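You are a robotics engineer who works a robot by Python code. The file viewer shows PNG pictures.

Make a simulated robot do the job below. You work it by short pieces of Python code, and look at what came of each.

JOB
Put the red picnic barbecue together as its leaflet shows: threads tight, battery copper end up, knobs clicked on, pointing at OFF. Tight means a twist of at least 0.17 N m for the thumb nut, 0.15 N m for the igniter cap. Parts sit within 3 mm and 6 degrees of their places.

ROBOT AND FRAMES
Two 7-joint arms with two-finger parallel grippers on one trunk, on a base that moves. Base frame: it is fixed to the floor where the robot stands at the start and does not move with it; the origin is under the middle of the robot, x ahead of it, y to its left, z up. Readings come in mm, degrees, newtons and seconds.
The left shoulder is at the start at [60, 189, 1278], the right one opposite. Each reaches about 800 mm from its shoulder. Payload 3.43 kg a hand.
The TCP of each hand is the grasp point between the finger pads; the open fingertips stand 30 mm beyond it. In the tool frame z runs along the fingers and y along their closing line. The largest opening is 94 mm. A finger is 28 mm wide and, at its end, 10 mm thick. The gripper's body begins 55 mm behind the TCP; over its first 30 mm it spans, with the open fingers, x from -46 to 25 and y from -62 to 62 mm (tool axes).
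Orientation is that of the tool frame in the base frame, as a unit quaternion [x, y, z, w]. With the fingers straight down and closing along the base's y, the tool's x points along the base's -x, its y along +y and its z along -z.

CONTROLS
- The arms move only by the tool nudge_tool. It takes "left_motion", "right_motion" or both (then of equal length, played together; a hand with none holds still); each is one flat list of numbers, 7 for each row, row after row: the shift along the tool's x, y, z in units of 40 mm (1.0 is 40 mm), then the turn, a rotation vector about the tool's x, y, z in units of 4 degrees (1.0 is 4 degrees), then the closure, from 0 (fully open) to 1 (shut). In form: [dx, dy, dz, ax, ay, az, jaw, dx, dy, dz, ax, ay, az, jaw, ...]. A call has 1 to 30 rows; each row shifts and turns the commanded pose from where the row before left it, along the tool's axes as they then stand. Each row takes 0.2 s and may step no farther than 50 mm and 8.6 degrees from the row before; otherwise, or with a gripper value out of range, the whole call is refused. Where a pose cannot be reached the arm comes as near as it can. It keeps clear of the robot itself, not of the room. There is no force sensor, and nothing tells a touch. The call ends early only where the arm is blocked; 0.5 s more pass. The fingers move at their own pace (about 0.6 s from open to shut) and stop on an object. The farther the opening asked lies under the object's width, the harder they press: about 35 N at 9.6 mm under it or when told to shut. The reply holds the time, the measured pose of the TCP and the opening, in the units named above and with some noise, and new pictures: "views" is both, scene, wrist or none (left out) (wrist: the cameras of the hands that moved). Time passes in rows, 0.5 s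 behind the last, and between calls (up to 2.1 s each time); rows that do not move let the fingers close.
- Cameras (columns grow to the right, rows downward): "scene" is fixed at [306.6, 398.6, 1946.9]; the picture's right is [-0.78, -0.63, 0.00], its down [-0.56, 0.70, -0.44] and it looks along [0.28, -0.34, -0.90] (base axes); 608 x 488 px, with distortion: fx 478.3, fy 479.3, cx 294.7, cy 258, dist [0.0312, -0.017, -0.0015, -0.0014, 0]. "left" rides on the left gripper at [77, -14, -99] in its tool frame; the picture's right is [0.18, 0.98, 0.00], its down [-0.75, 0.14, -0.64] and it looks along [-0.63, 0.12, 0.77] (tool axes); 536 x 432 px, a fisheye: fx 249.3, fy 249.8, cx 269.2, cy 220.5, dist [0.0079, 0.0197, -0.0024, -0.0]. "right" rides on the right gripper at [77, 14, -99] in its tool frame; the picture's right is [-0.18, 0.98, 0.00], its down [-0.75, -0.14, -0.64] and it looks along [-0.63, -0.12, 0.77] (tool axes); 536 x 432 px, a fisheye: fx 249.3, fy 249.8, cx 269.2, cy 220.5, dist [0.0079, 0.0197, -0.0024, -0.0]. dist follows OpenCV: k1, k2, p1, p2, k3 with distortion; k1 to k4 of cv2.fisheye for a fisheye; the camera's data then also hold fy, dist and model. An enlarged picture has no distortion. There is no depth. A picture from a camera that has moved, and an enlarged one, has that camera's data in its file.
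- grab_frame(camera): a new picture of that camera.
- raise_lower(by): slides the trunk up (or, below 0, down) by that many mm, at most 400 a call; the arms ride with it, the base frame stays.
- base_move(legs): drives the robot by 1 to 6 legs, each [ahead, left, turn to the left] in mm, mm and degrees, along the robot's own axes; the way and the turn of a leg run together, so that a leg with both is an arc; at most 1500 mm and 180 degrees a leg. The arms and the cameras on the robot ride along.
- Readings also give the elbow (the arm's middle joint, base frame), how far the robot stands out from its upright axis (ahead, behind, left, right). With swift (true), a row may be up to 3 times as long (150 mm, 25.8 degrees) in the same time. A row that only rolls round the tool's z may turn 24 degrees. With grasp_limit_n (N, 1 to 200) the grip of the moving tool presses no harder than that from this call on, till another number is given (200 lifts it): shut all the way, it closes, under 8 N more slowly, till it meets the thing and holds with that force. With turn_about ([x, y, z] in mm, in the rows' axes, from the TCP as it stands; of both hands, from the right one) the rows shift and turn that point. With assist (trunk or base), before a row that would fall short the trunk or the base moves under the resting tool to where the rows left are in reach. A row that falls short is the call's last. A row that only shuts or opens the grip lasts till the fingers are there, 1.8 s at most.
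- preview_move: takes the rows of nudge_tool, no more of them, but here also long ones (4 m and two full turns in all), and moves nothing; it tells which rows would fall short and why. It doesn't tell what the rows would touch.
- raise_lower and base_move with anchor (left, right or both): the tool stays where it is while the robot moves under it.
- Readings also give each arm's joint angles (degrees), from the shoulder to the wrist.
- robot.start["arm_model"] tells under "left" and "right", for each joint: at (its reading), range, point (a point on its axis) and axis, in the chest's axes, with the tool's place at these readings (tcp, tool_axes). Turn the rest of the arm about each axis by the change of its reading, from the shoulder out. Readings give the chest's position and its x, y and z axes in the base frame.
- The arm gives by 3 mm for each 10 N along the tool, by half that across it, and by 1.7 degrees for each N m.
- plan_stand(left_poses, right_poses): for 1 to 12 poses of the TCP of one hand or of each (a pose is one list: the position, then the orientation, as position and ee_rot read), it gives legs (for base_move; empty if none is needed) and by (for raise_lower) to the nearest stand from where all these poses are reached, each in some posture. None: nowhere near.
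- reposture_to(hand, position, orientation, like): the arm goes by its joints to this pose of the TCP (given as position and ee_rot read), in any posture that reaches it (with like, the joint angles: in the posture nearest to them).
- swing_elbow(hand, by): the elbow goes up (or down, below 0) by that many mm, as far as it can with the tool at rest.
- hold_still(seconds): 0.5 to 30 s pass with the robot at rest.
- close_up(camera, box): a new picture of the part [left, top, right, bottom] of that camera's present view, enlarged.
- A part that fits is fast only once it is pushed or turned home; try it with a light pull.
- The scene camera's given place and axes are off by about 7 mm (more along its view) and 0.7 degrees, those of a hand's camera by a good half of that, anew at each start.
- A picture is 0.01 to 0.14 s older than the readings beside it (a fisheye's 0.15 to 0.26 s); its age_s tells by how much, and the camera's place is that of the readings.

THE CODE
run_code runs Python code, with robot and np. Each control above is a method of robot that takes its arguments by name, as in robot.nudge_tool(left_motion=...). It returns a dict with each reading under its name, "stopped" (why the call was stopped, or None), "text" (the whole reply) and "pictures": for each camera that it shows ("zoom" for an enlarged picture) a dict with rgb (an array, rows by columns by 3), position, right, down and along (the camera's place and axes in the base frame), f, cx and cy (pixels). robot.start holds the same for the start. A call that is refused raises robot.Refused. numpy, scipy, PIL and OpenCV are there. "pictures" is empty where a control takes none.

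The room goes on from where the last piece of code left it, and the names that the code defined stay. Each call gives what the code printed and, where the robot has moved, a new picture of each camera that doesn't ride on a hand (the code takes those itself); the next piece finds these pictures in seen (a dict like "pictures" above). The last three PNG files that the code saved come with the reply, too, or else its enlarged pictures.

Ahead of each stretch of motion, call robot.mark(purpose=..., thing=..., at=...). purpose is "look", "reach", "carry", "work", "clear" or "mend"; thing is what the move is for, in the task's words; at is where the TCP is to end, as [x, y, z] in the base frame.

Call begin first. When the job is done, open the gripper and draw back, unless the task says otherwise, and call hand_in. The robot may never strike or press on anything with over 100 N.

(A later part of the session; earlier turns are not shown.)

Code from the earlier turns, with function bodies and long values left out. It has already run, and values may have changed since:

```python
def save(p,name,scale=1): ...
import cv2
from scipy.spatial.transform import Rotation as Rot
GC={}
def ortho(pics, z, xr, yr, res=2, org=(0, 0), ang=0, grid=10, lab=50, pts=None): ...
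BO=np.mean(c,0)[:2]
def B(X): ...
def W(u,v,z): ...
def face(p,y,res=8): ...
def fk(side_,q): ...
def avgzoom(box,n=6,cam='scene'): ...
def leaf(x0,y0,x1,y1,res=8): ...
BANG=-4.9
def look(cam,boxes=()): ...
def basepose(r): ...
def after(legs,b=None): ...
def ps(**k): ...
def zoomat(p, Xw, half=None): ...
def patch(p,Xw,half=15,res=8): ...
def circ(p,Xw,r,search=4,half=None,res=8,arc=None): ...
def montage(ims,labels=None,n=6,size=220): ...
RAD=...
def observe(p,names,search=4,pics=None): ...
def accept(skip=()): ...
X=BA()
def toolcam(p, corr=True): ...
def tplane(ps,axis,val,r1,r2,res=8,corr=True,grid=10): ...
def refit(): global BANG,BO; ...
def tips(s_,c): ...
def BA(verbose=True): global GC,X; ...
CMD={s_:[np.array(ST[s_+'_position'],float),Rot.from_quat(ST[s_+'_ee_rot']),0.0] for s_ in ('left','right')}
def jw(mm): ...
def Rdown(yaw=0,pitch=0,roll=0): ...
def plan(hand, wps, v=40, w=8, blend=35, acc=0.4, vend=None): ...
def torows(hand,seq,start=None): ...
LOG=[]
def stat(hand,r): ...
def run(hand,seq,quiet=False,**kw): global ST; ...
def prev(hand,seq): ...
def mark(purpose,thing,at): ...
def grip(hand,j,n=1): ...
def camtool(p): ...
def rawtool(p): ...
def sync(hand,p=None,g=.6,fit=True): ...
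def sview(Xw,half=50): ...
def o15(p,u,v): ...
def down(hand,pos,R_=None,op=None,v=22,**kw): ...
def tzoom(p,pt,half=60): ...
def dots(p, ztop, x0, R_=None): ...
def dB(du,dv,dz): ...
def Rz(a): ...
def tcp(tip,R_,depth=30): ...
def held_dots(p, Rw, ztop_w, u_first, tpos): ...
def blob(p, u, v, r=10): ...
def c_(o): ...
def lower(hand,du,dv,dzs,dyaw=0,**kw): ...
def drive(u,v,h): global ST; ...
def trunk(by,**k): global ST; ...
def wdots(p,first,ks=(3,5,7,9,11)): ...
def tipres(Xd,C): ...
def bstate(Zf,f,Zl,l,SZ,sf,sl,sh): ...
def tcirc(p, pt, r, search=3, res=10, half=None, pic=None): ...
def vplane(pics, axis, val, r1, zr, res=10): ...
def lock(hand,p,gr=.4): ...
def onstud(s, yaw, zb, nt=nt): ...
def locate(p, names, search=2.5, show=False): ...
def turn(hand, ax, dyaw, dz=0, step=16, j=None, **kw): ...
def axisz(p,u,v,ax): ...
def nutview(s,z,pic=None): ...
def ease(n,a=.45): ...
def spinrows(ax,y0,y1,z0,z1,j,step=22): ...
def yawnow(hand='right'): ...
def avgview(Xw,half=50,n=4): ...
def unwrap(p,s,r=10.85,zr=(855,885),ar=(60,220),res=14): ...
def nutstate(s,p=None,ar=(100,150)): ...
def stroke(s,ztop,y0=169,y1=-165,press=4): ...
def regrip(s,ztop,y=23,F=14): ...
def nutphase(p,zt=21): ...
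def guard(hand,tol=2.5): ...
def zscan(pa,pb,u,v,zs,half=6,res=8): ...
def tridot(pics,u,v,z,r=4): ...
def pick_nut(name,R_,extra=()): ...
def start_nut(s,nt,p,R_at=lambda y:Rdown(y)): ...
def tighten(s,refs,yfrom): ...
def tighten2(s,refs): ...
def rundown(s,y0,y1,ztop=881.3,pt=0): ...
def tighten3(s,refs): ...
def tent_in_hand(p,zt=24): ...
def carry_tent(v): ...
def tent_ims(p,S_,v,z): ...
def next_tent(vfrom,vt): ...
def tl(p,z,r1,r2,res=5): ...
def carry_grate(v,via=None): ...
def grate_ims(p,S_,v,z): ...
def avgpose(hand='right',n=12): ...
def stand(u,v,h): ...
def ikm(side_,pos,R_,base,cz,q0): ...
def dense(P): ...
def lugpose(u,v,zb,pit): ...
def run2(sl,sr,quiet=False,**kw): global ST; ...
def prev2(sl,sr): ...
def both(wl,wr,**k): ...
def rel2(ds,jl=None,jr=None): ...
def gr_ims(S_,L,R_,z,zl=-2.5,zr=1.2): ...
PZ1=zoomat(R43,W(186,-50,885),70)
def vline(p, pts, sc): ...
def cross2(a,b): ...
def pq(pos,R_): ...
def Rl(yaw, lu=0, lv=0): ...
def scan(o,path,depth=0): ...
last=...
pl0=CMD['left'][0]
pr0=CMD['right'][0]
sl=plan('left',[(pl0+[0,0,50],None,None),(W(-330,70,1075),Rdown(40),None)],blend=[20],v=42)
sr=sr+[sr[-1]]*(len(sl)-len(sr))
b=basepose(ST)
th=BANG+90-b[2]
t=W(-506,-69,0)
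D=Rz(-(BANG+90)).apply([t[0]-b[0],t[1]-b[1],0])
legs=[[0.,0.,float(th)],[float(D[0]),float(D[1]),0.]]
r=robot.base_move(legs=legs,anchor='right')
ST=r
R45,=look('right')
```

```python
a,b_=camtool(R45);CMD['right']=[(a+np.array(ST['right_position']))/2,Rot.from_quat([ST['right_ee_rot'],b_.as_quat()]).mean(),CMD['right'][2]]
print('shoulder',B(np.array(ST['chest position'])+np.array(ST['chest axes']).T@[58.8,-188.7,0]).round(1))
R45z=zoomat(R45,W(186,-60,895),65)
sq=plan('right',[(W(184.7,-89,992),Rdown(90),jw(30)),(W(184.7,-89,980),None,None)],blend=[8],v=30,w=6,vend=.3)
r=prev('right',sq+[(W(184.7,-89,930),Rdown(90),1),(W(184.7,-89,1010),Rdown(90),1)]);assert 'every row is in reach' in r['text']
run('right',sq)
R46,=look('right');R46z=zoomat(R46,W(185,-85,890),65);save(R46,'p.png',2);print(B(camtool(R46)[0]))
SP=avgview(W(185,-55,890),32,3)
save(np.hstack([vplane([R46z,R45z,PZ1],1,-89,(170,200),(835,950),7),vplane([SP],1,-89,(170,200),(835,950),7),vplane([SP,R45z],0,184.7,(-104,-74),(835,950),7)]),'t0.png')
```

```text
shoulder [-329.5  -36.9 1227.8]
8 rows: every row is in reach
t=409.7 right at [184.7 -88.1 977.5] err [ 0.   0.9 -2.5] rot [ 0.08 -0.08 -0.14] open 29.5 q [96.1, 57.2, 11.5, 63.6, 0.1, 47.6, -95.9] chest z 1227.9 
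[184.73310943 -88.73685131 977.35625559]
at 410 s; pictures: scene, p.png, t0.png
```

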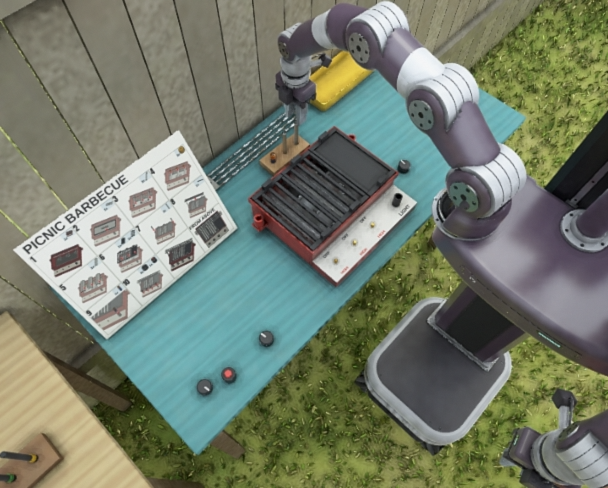

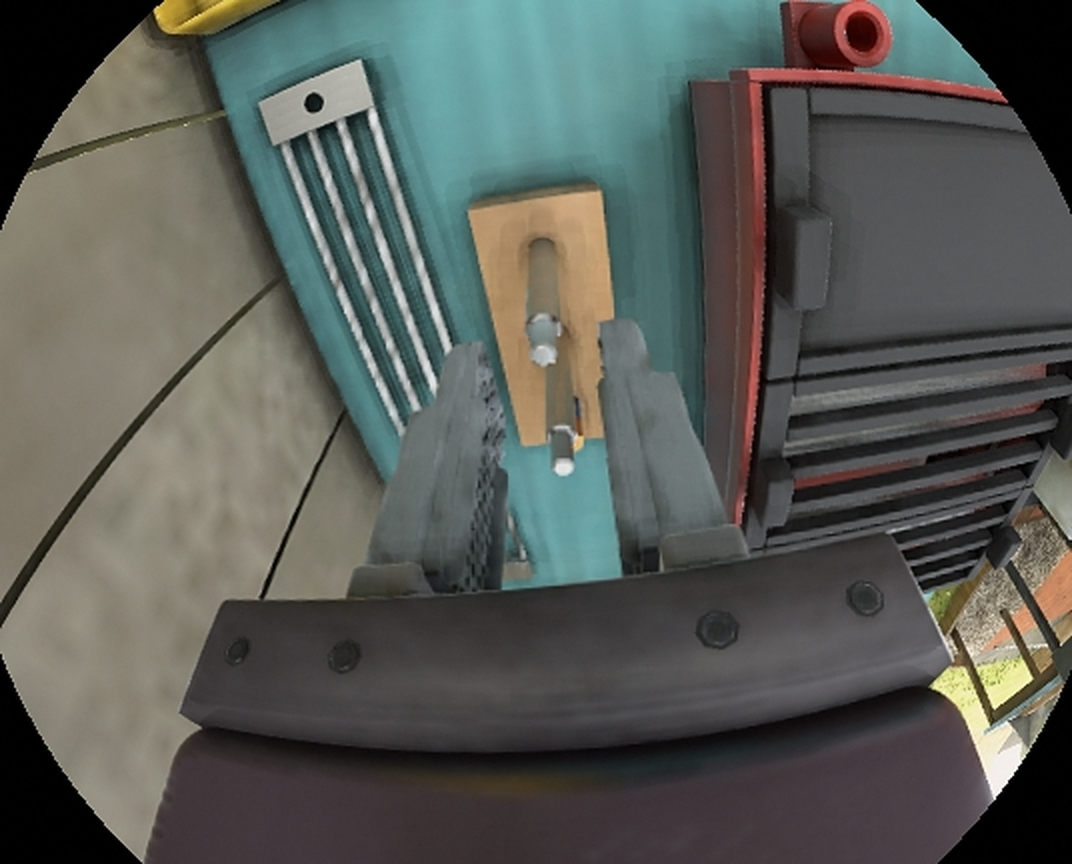

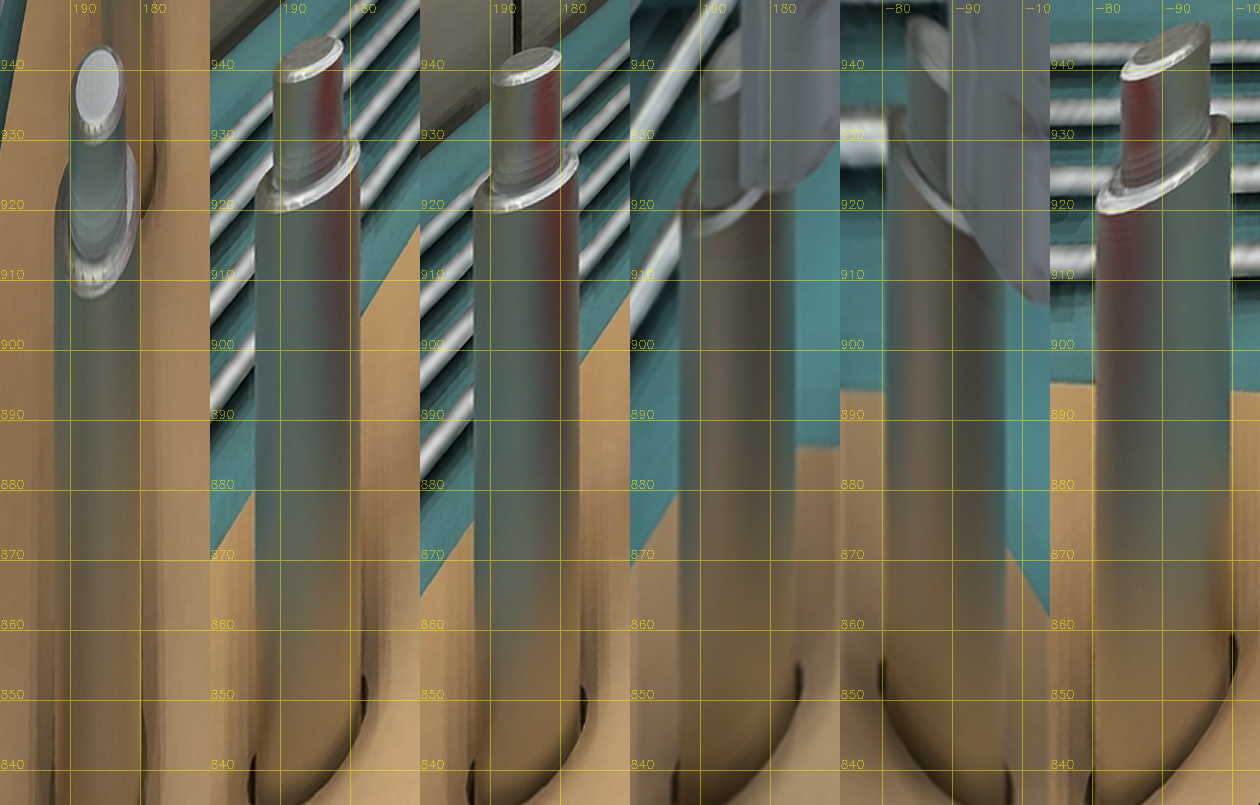

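```python
print({k:RAD.get(k) for k in ['sockR','rackR','post1','post2','batt','ign','stem1','knobR','cap']})
RAD['post1']=RAD['post2']=3.0
tp,tR=locate(R46,['sockR','rackR','post1','post2'],3.2,True)
print(Rz(-BANG).apply(np.degrees((tR*CMD['right'][1].inv()).as_rotvec())).round(2))
Zr=zoomat(R46,W(272,-150,826),45);Zb=zoomat(R46,W(200,-40,846),70)
save(np.hstack([ortho([Zr],825.8,(235,310),(-200,-120),8,BO,BANG),ortho([Zr],830.8,(235,310),(-200,-120),8,BO,BANG)]),'t0.png')
save(ortho([Zb,R46z],846,(145,225),(-125,35),6,BO,BANG),'t1.png')
```

```text
{'sockR': 6.7, 'rackR': 4.7, 'post1': 4, 'post2': 4, 'batt': 6.9, 'ign': 7.7, 'stem1': 3.3, 'knobR': 16.5, 'cap': 8}
located [183.5  -87.82 979.75] cmd [184.7 -89.  980. ] res [0.11 0.38 0.06 0.07] ['r6.4', 'r4.8', 'r2.9', 'r2.9']
[ 0.02 -0.07 -0.08]
at 410 s; pictures: loc.png, t0.png, t1.png
```

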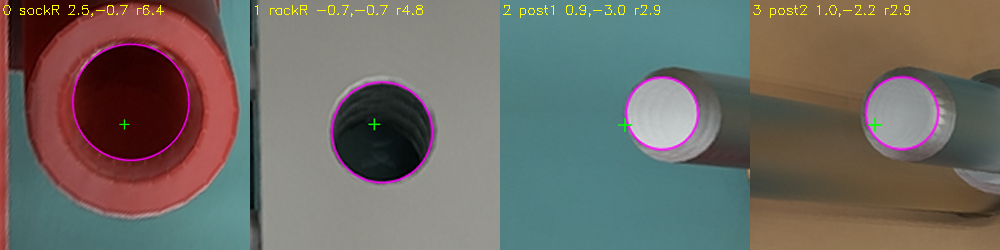

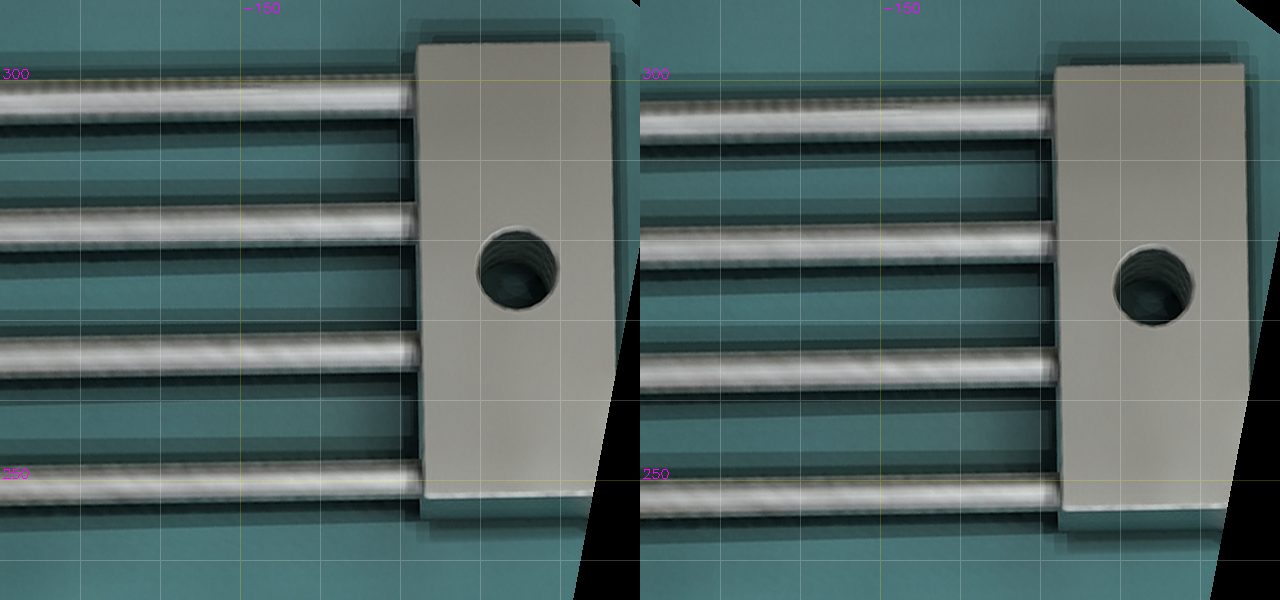

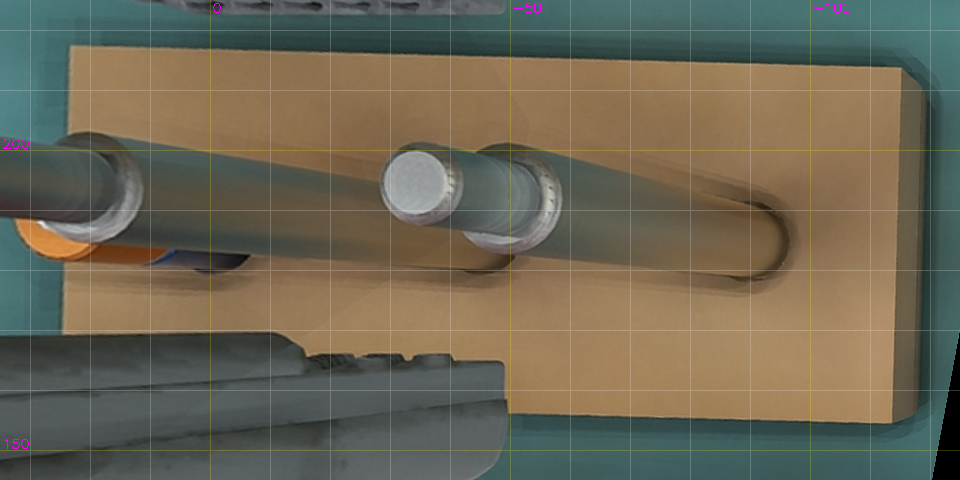

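```python
lock('right',R46,.5)
down('right',W(184.7,-89.1,922),Rdown(90),24,v=24);guard('right')
run('right',grip('right',1),grasp_limit_n=16)
assert 10<ST['right_opening']<13.5
P0,=look('right');P0z=tzoom(P0,[0,0,60],70)
mark('carry','post',W(60,-176,958))
sq=plan('right',[(W(184.7,-89.1,965),None,None),(W(175,-150,1012),None,None),(W(100,-185,1022),None,None),(W(60,-175.9,1020),None,None),(W(60,-175.9,1006),None,None)],blend=[8,25,15,5],v=30,acc=.3,vend=.25)
r=prev('right',sq);print(np.array([B(s[0]) for s in sq]).round(0))
save(P0z,'p.png',1.5)
```

```text
lock [-1.09  1.28 -0.25] [ 0.01 -0.03 -0.04]
t=411.1 right at [185.8 -86.5 920.5] err [ 1.1  2.6 -1.5] rot [ 0.18  0.32 -0.06] open 24.5 q [96.1, 64.9, 12.3, 59.0, 0.1, 43.9, -95.9] chest z 1228.0 
t=412.1 right at [185.7 -87.  921. ] err [ 1.   2.1 -1. ] rot [-0.08  0.08 -0.06] open 11.9 q [96.0, 64.8, 12.4, 59.1, -0.2, 43.7, -95.6] chest z 1228.0 
12 rows: every row is in reach
[[ 185.  -89.  930.]
 [ 185.  -89.  946.]
 [ 184.  -94.  969.]
 [ 180. -115.  985.]
 [ 177. -137. 1002.]
 [ 162. -155. 1013.]
 [ 138. -167. 1017.]
 [ 114. -179. 1020.]
 [  87. -182. 1021.]
 [  68. -178. 1020.]
 [  60. -176. 1013.]
 [  60. -176. 1006.]]
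at 412 s; pictures: scene, p.png
```

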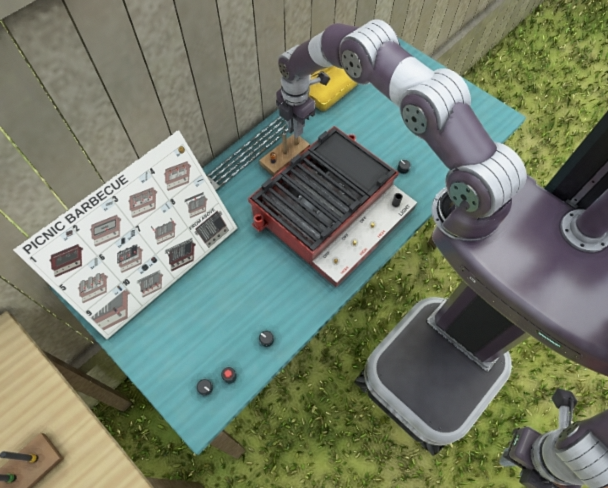

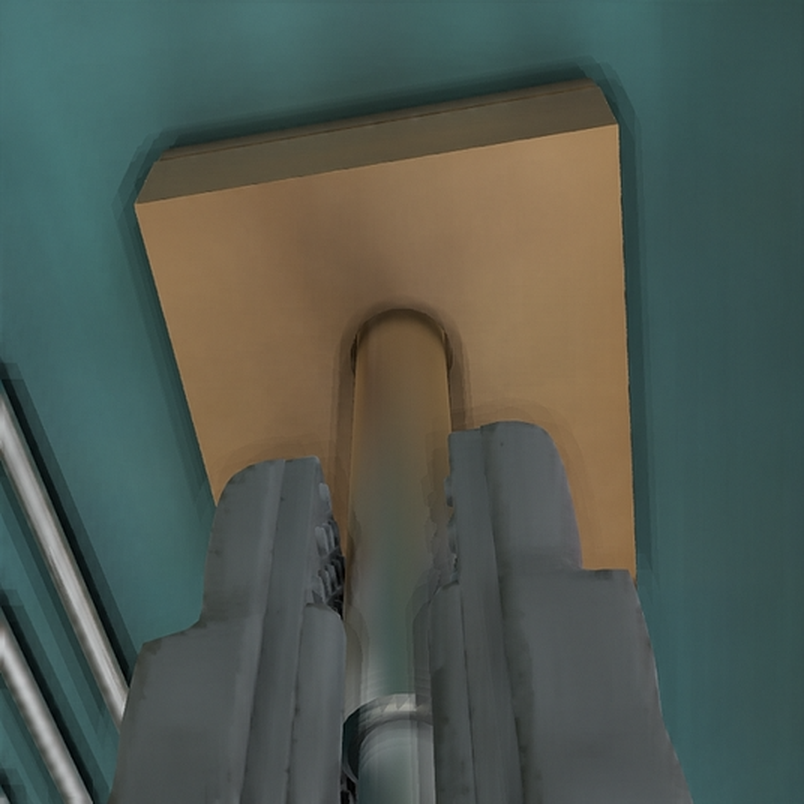

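```python
run('right',sq);assert 10<ST['right_opening']<13.5
P1,=look('right');P1z=tzoom(P1,[0,0,95],30);save(P1z,'p.png',1.6);print(B(camtool(P1)[0]))
SS=avgview(W(60,-176,925),22,2);save(SS,'t1.png',1.4)
```

```text
t=415.0 right at [  60.1 -175.9 1005.9] err [ 0.1  0.  -0.1] rot [-0.08  0.08 -0.06] open 11.8 q [109.9, 33.6, 23.1, 90.6, -0.1, 32.7, -109.5] chest z 1227.9 
[  59.75247535 -174.76211888 1006.14045192]
at 415 s; pictures: scene, p.png, t1.png
```

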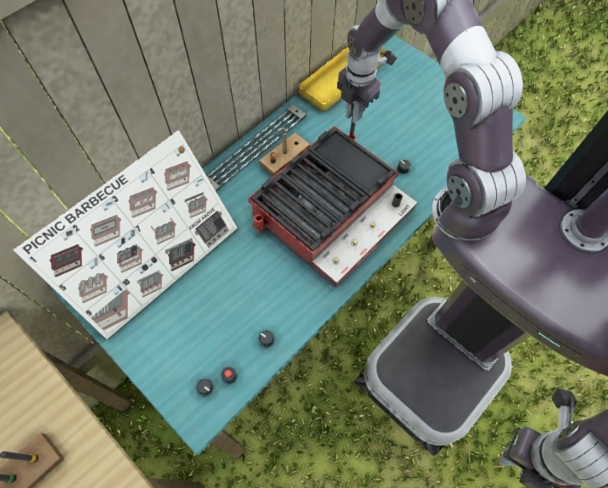

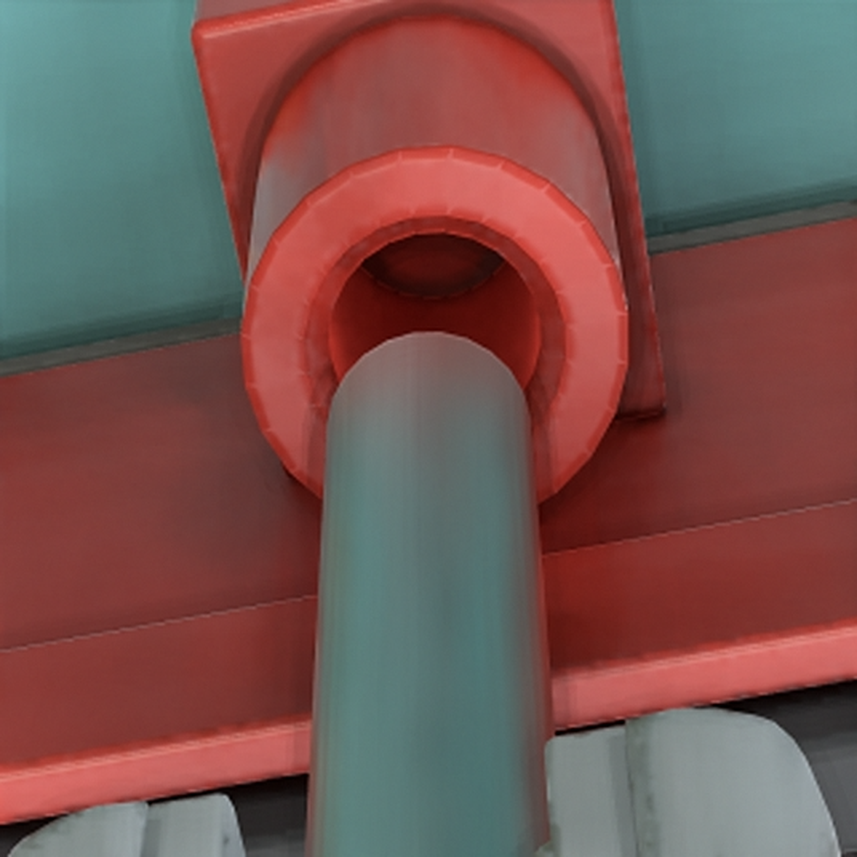

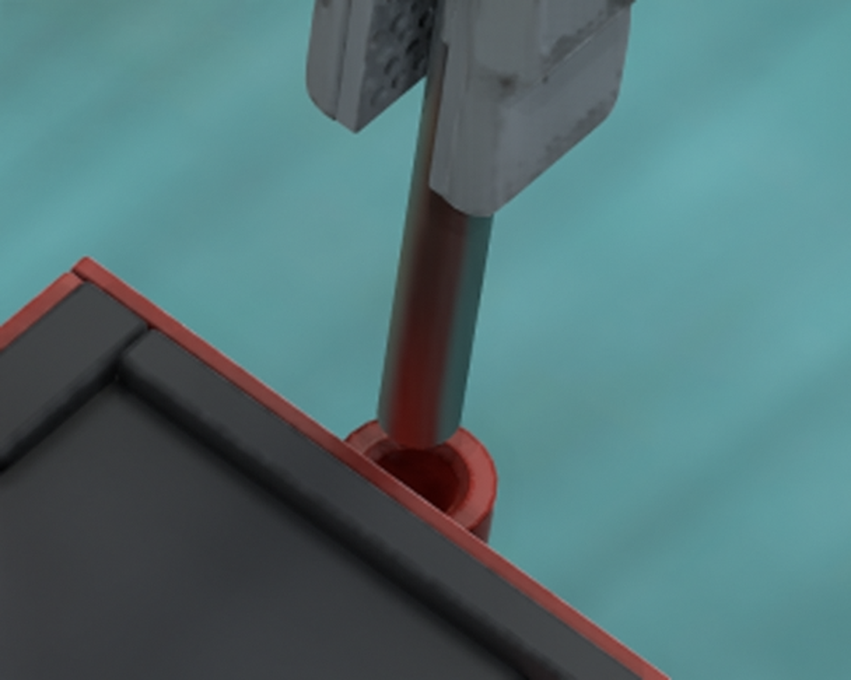

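```python
def ocirc(p,z,c,rs,half=16,res=12):
    im=ortho([p],z,(c[0]-half,c[0]+half),(c[1]-half,c[1]+half),res,BO,BANG,grid=0)
    for r_ in rs: cv2.circle(im,(int(half*res),int(half*res)),int(round(r_*res)),(0,255,0),1,cv2.LINE_AA)
    cv2.putText(im,str(z),(4,14),0,.5,(255,255,0));return im
c0=B(X['sockR'])[:2]
Xn,r_,v_=circ(P1z,X['sockR']+[0,0,2],11.3,2.5);print(B(Xn).round(2),r_)
cs=B(Xn)[:2];cf=cs+[.3,1.1]
save(np.vstack([np.hstack([ocirc(P1z,z,cs,[6.5]) for z in (897,872,868)]),np.hstack([ocirc(P1z,z,cf,[6]) for z in (912,910,908)]),np.hstack([ocirc(SS,898.8,c0,[8.2,11.5])]+[ocirc(SS,z,c0+[.3,1.1],[6]) for z in (912,909)])]),'t0.png')
```

```text
[  59.05 -176.6   898.82] 11.300320715601021
at 415 s; pictures: t0.png
```

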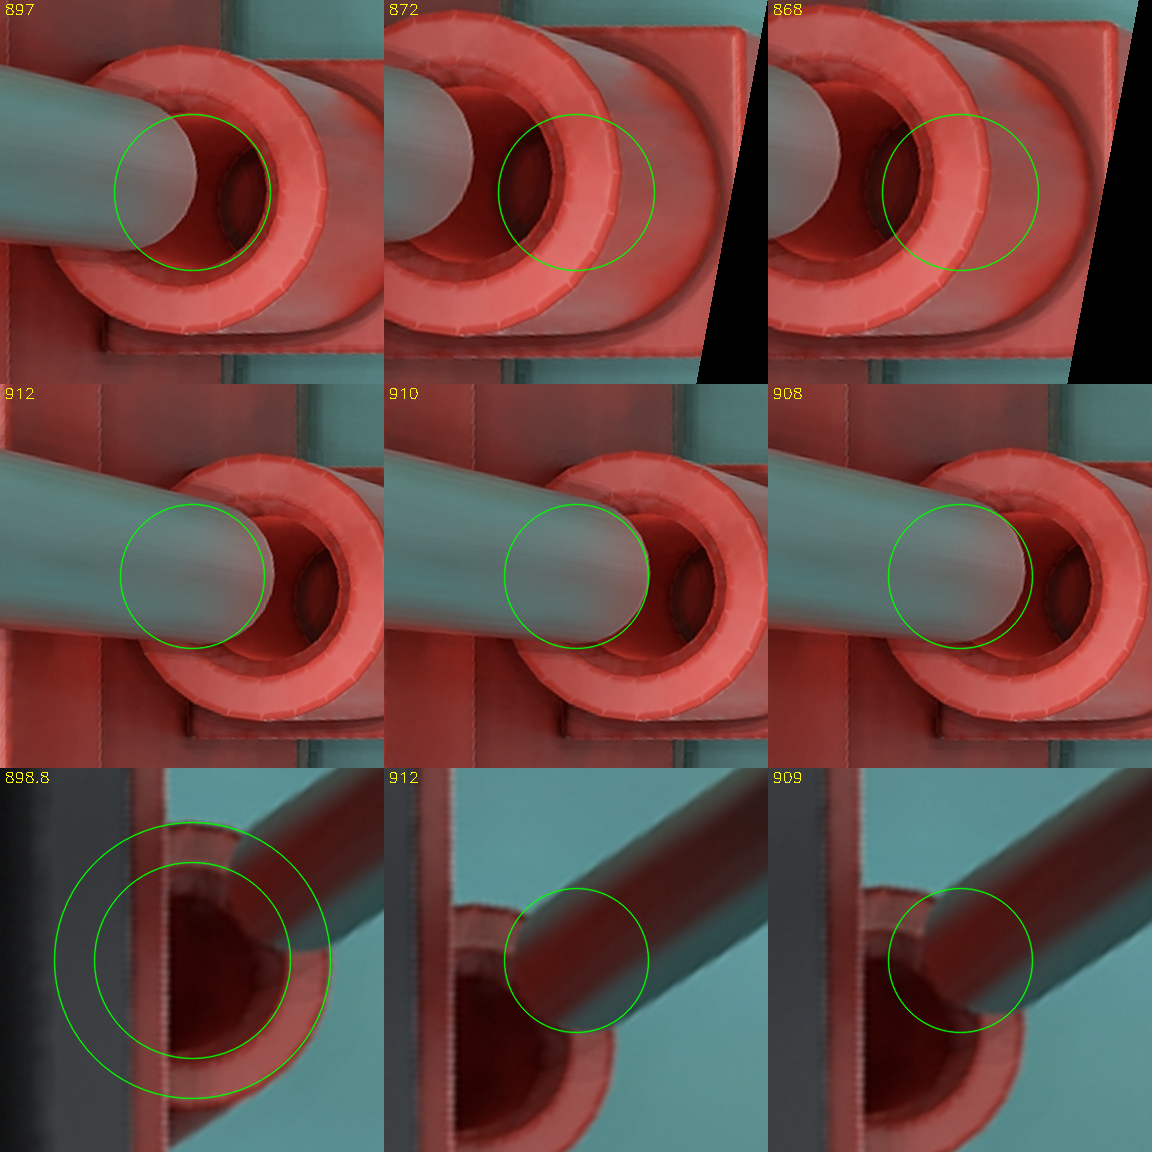

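```python
mark('work','post',CMD['right'][0]+dB(-.4,-.7,-42))
lower('right',-.4,-.7,[2,6,11,16,22]);guard('right',2)
lower('right',0,0,[7,14,18,20.5])
P2,=look('right');print(B(camtool(P2)[0]));P2z=tzoom(P2,[0,0,45],55)
save(np.hstack([P2z['rgb'],tzoom(P2,[0,0,60],25)['rgb']]),'p.png',1)
```

```text
t=416.4 right at [  60.9 -174.3  983.1] err [ 1.3  2.3 -0.9] rot [ 0.    0.   -0.06] open 11.8 q [109.9, 36.2, 24.2, 89.5, -0.1, 30.1, -109.6] chest z 1227.9 
t=417.4 right at [  60.9 -174.5  963.9] err [1.3 2.1 0.4] rot [-0.16  0.01 -0.06] open 11.8 q [109.9, 38.7, 25.0, 88.1, -0.2, 28.1, -109.5] chest z 1228.0 
[  60.30046412 -176.34135745  966.53550817]
at 417 s; pictures: scene, p.png
```

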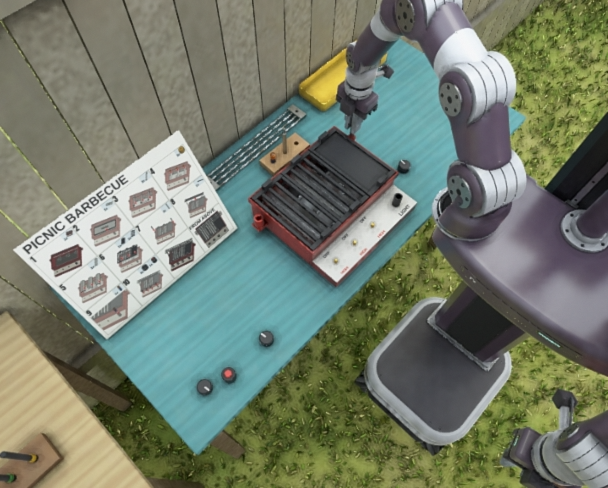

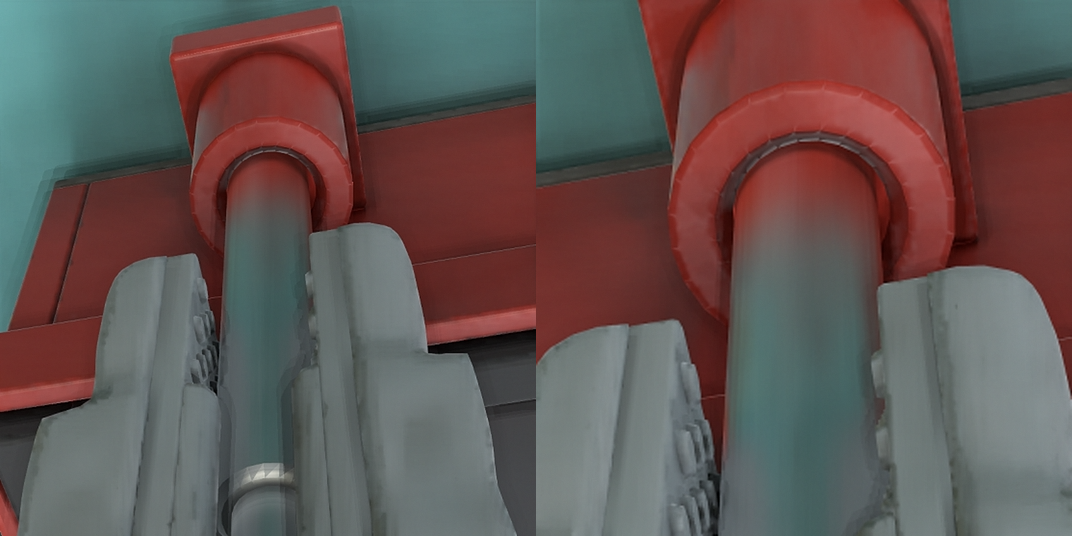

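```python
mark('clear','post',W(60,-140,980))
run('right',grip('right',jw(26)),grasp_limit_n=200,quiet=True)
mark('reach','post',W(185.9,-44.1,922))
b=B(CMD['right'][0])
sq=plan('right',[(W(b[0],-135,982),None,None),(W(185.9,-44.1,990),None,None),(W(185.9,-44.1,980),None,None)],blend=[12,6],v=36,vend=.3)
print(np.array([B(s[0]) for s in sq]).round(0))
r=prev('right',sq+[(W(185.9,-44.1,922),Rdown(90),1)]);assert 'every row is in reach' in r['text']
run('right',sq)
R47,=look('right');save(R47,'p.png',2)
tp,tR=locate(R47,['sockR','rackR','post1'],3.2,True)
Zp=zoomat(R47,W(60,-176,975),50);SS=avgview(W(60,-176,940),25,2)
save(np.hstack([vplane([Zp,SS],0,60,(-195,-157),(890,1000),7),vplane([SS],1,-176,(42,78),(890,1000),7)]),'t0.png')
R47r=zoomat(R47,W(250,-10,830),80)
```

```text
[[  60. -164.  969.]
 [  61. -139.  980.]
 [  86. -116.  984.]
 [ 114.  -96.  985.]
 [ 142.  -76.  987.]
 [ 167.  -58.  989.]
 [ 184.  -46.  989.]
 [ 186.  -44.  980.]]
9 rows: every row is in reach
t=420.0 right at [187.1 -44.5 978.6] err [ 1.2 -0.4 -1.4] rot [-0.15  0.17 -0.06] open 26.2 q [91.1, 56.5, 12.8, 62.9, -0.2, 47.9, -90.7] chest z 1229.0 
located [186.18 -45.46 978.04] cmd [185.9 -44.1 980. ] res [0.26 0.12 4.24] ['r6.5', 'r4.8', 'r2.9']
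at 420 s; pictures: scene, p.png, loc.png, t0.png
```

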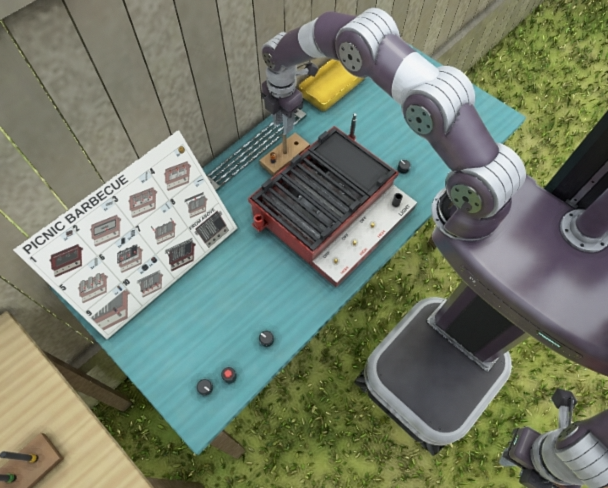

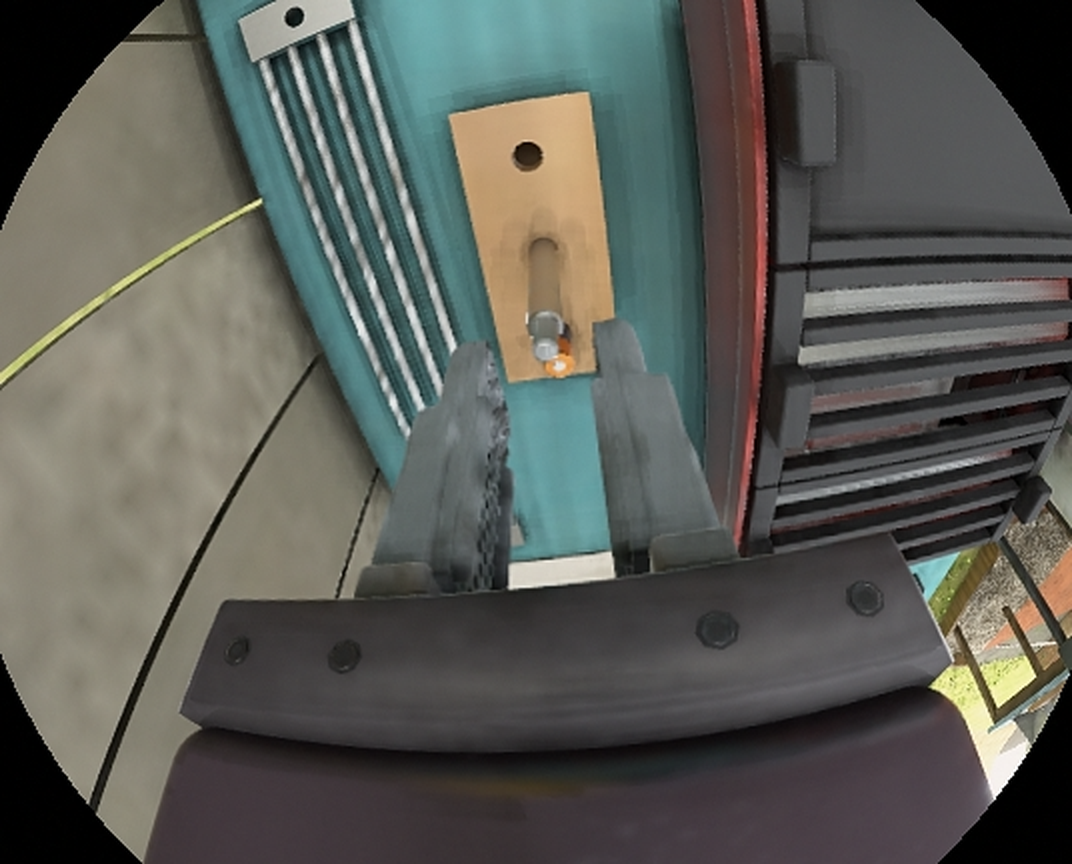

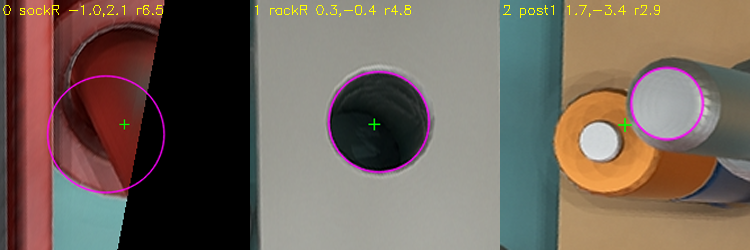

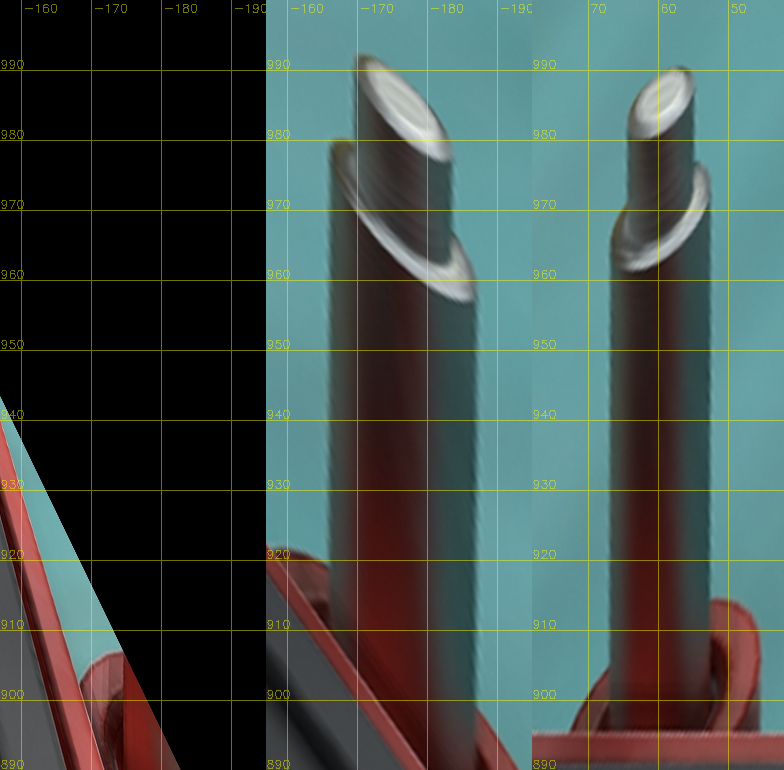

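```python
GC.pop(R47['grp'],None)
X['hole2']=W(184.7,-89.6,846);RAD['hole2']=6.7
tp,tR=locate(R47,['rackR','hole2','post1'],3.6,True)
Zq=zoomat(R47,W(186,-44,890),55);SP=avgview(W(186,-44,890),25,2)
save(np.hstack([vplane([Zq,SP],1,-44.1,(170,202),(835,950),7)]),'t0.png')
```

```text
located [185.46 -43.27 982.74] cmd [185.9 -44.1 980. ] res [0.05 0.13 0.07] ['r4.8', 'r6.6', 'r2.9']
at 420 s; pictures: loc.png, t0.png
```

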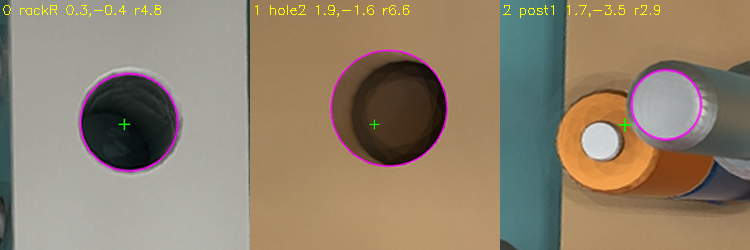

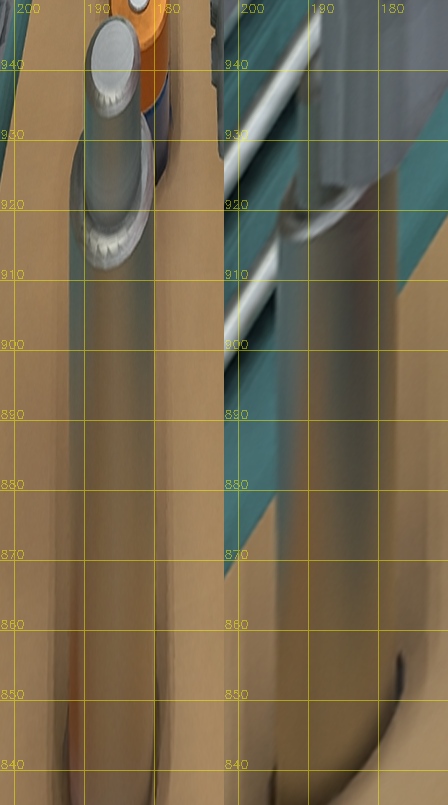

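```python
lock('right',R47,.3);CMD['right'][0][2]-=1.3
down('right',W(185.9,-44.1,922),Rdown(90),24,v=24,quiet=True);guard('right',3)
run('right',grip('right',1),grasp_limit_n=16)
assert 10<ST['right_opening']<13.5
mark('carry','post',W(60,176,964))
sq=plan('right',[(W(185.9,-44.1,975),None,None),(W(170,10,1015),None,None),(W(135,150,1024),None,None),(W(95,184,1023),None,None),(W(60,175.8,1020),None,None),(W(60,175.8,1006),None,None)],blend=[10,25,20,12,5],v=36,acc=.3,vend=.25)
r=prev('right',sq);print(np.array([B(s[0]) for s in sq]).round(0));assert 'every row is in reach' in r['text']
run('right',sq);assert 10<ST['right_opening']<13.5
P3,=look('right');P3z=tzoom(P3,[0,0,95],30);save(P3z,'p.png',1.6);print(B(camtool(P3)[0]))
SS=avgview(W(60,176,925),22,2);save(SS,'t1.png',1.4)
```

```text
lock [-0.37  0.86  2.74] [-0.05  0.04  0.01]
t=422.8 right at [186.7 -45.1 920. ] err [ 0.8 -1.  -2. ] rot [ 0.25  0.23 -0.22] open 11.5 q [91.4, 64.4, 13.6, 58.3, 0.4, 43.9, -91.4] chest z 1229.0 
13 rows: every row is in reach
[[ 186.  -44.  933.]
 [ 186.  -44.  954.]
 [ 183.  -35.  982.]
 [ 175.   -7. 1002.]
 [ 167.   24. 1015.]
 [ 158.   58. 1018.]
 [ 150.   92. 1020.]
 [ 141.  126. 1022.]
 [ 126.  157. 1024.]
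 [  99.  180. 1023.]
 [  74.  179. 1021.]
 [  60.  176. 1015.]
 [  60.  176. 1006.]]
t=426.3 right at [  61.2  176.3 1004.1] err [ 1.2  0.5 -1.9] rot [ 0.    0.   -0.06] open 11.5 q [62.0, 38.1, 22.0, 82.8, 0.0, 37.2, -61.7] chest z 1229.8 
[  58.91977224  177.16094618 1003.38367872]
at 426 s; pictures: scene, p.png, t1.png
```

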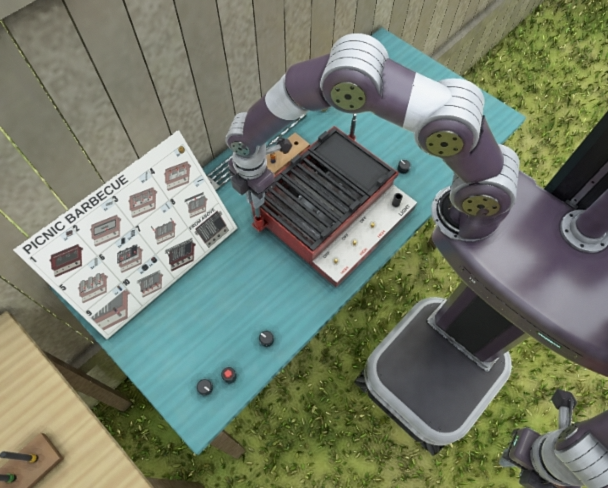

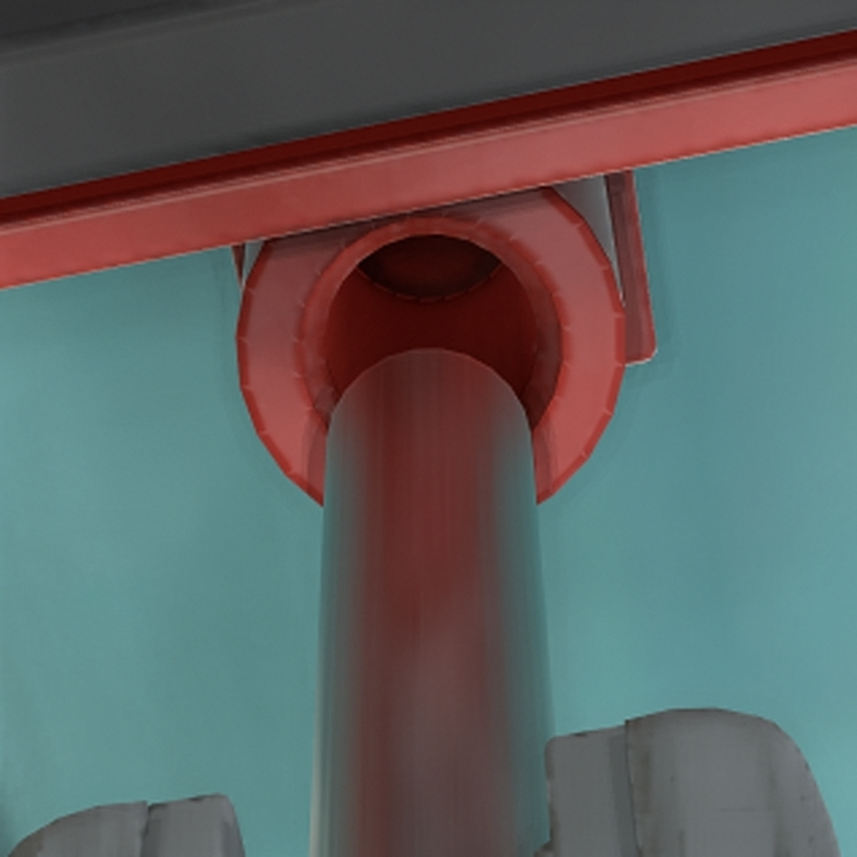

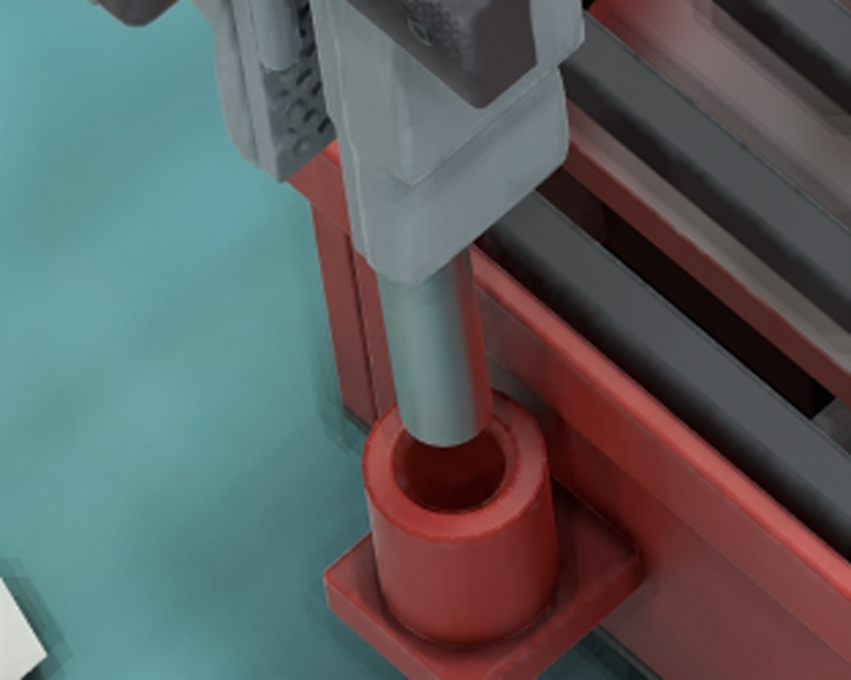

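```python
c0=B(X['sockL'])[:2]
Xn,r_,v_=circ(P3z,X['sockL'],6.5,2.5);print(B(Xn).round(2),r_)
cs=B(Xn)[:2]
save(np.vstack([np.hstack([ocirc(P3z,896.9,cs,[6.5])]+[ocirc(P3z,z,cs,[6]) for z in (915,912)]),np.hstack([ocirc(SS,898.8,c0,[8.2,11.5])]+[ocirc(SS,z,c0,[6]) for z in (915,912)])]),'t0.png')
```

```text
[ 58.45 174.85 896.86] 6.571312564891922
at 426 s; pictures: t0.png
```

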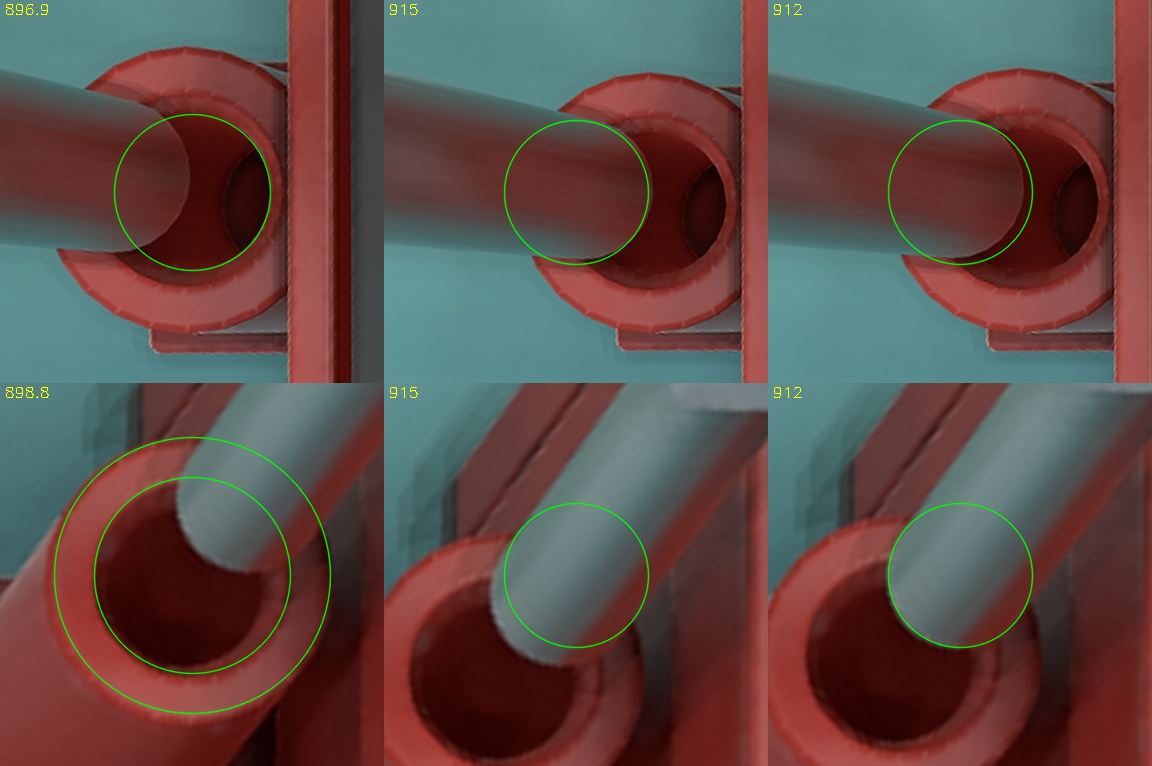

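```python
mark('work','post',CMD['right'][0]+dB(-.3,-.5,-43))
lower('right',-.3,-.5,[2,6,11,16,22],quiet=True);guard('right',3)
lower('right',0,0,[7,14,18.5,21])
P4,=look('right');print(B(camtool(P4)[0]));P4z=tzoom(P4,[0,0,45],55)
save(np.hstack([P4z['rgb'],P2z['rgb']]),'p.png',1)
```

```text
t=428.7 right at [ 60.8 175.7 963. ] err [1.1 0.4 0. ] rot [ 0.08  0.08 -0.22] open 11.5 q [62.0, 43.1, 23.5, 80.4, 0.1, 33.1, -61.8] chest z 1227.5 
[ 59.33540772 175.81439883 964.31481268]
at 429 s; pictures: scene, p.png
```

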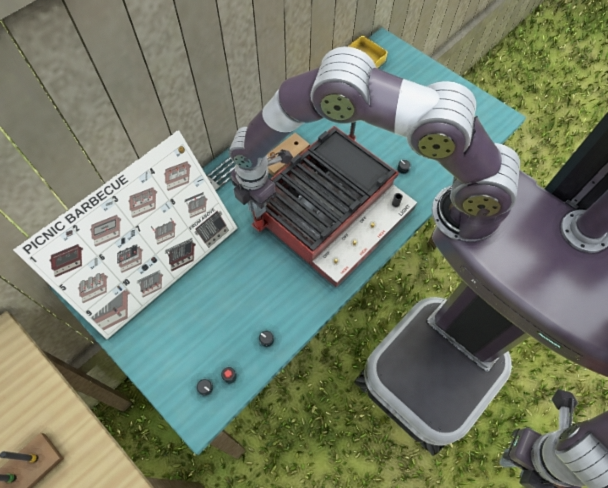

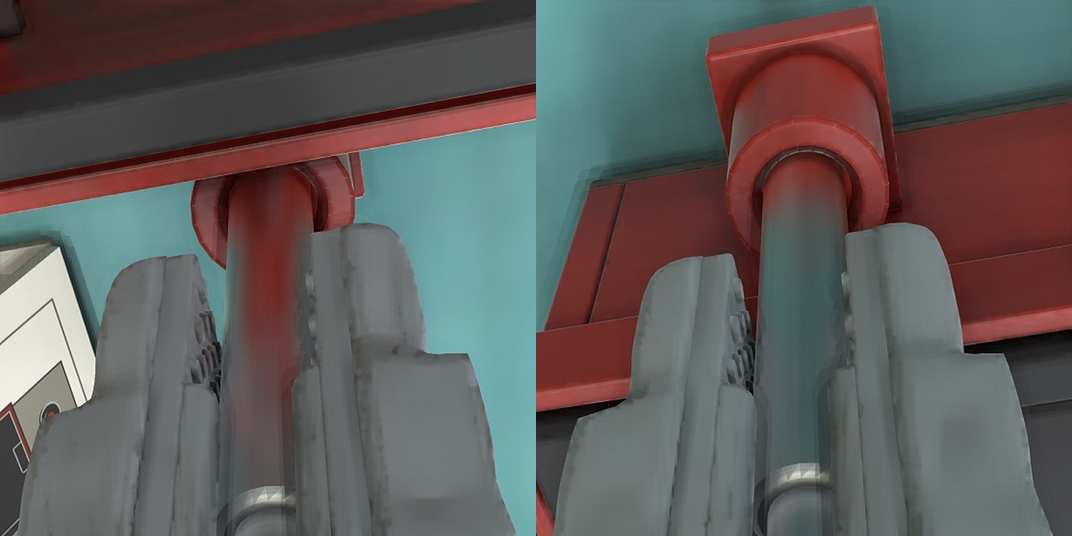

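```python
TH=5.0;RR=Rl(91.0,TH,0)
pg=tcp(W(253.8,-9,822.3),RR)
b=B(CMD['right'][0])
sq=plan('right',[(W(b[0],130,982),None,None),(W(170,50,980),Rl(90.5,3,0),None),(pg+dB(-2,0,70),RR,None),(pg+[0,0,26],None,None)],blend=[12,25,15],v=38,vend=.25)
sq=[(p,Q,jw(26)) for p,Q,j in sq]
print(np.array([B(s[0]) for s in sq]).round(0))
r=prev('right',sq+[(pg+dB(2,0,-1),RR,1),(pg+[0,0,70],RR,1),(W(150,-5,1030),RR,1),(W(41,0,1030),RR,1),(W(41,0,998),RR,1)])
```

```text
[[ 60. 162. 968.]
 [ 60. 137. 979.]
 [ 84. 113. 982.]
 [112.  92. 981.]
 [140.  72. 981.]
 [168.  51. 977.]
 [193.  33. 963.]
 [218.  15. 945.]
 [242.  -3. 927.]
 [250.  -9. 904.]
 [251.  -9. 887.]
 [251.  -9. 878.]]
17 rows: every row is in reach
at 429 s; pictures: scene
```

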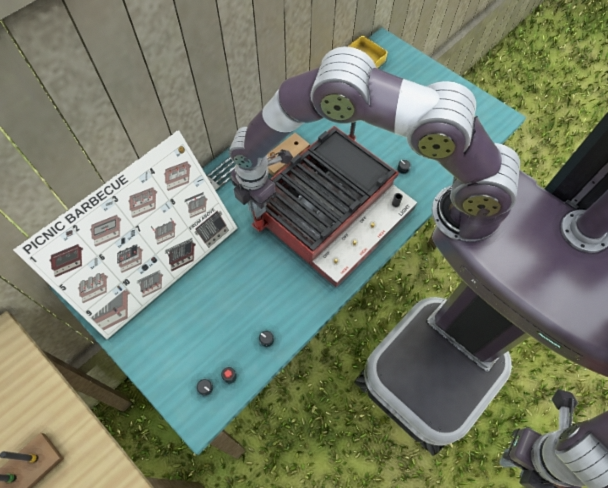

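```python
mark('clear','post',W(60,130,982))
run('right',grip('right',jw(26)),grasp_limit_n=200,quiet=True)
mark('reach','warming rack',pg)
run('right',sq)
R48,=look('right');save(R48,'p.png',2);print(B(camtool(R48)[0]))
Za=zoomat(R48,W(262,-20,826),50);Zb=zoomat(R48,W(268,-75,826),60);Zc=zoomat(R48,W(268,110,826),45)
save(ortho([Za,Zb,Zc],825.8,(205,310),(-100,40),9,BO,BANG),'t0.png')
SS=avgview(W(60,176,940),25,2)
save(np.hstack([vplane([SS],0,60,(157,195),(890,1000),7),vplane([SS],1,176,(42,78),(890,1000),7)]),'t1.png')
```

```text
t=433.0 right at [252.2  -9.2 874.8] err [ 1.  -0.2 -3.4] rot [ 0.02  0.05 -0.17] open 26.5 q [87.7, 89.8, 1.1, 30.5, -0.2, 53.6, -88.3] chest z 1228.3 
[252.00401607 -10.39115806 876.33882169]
at 433 s; pictures: scene, p.png, t0.png, t1.png
```

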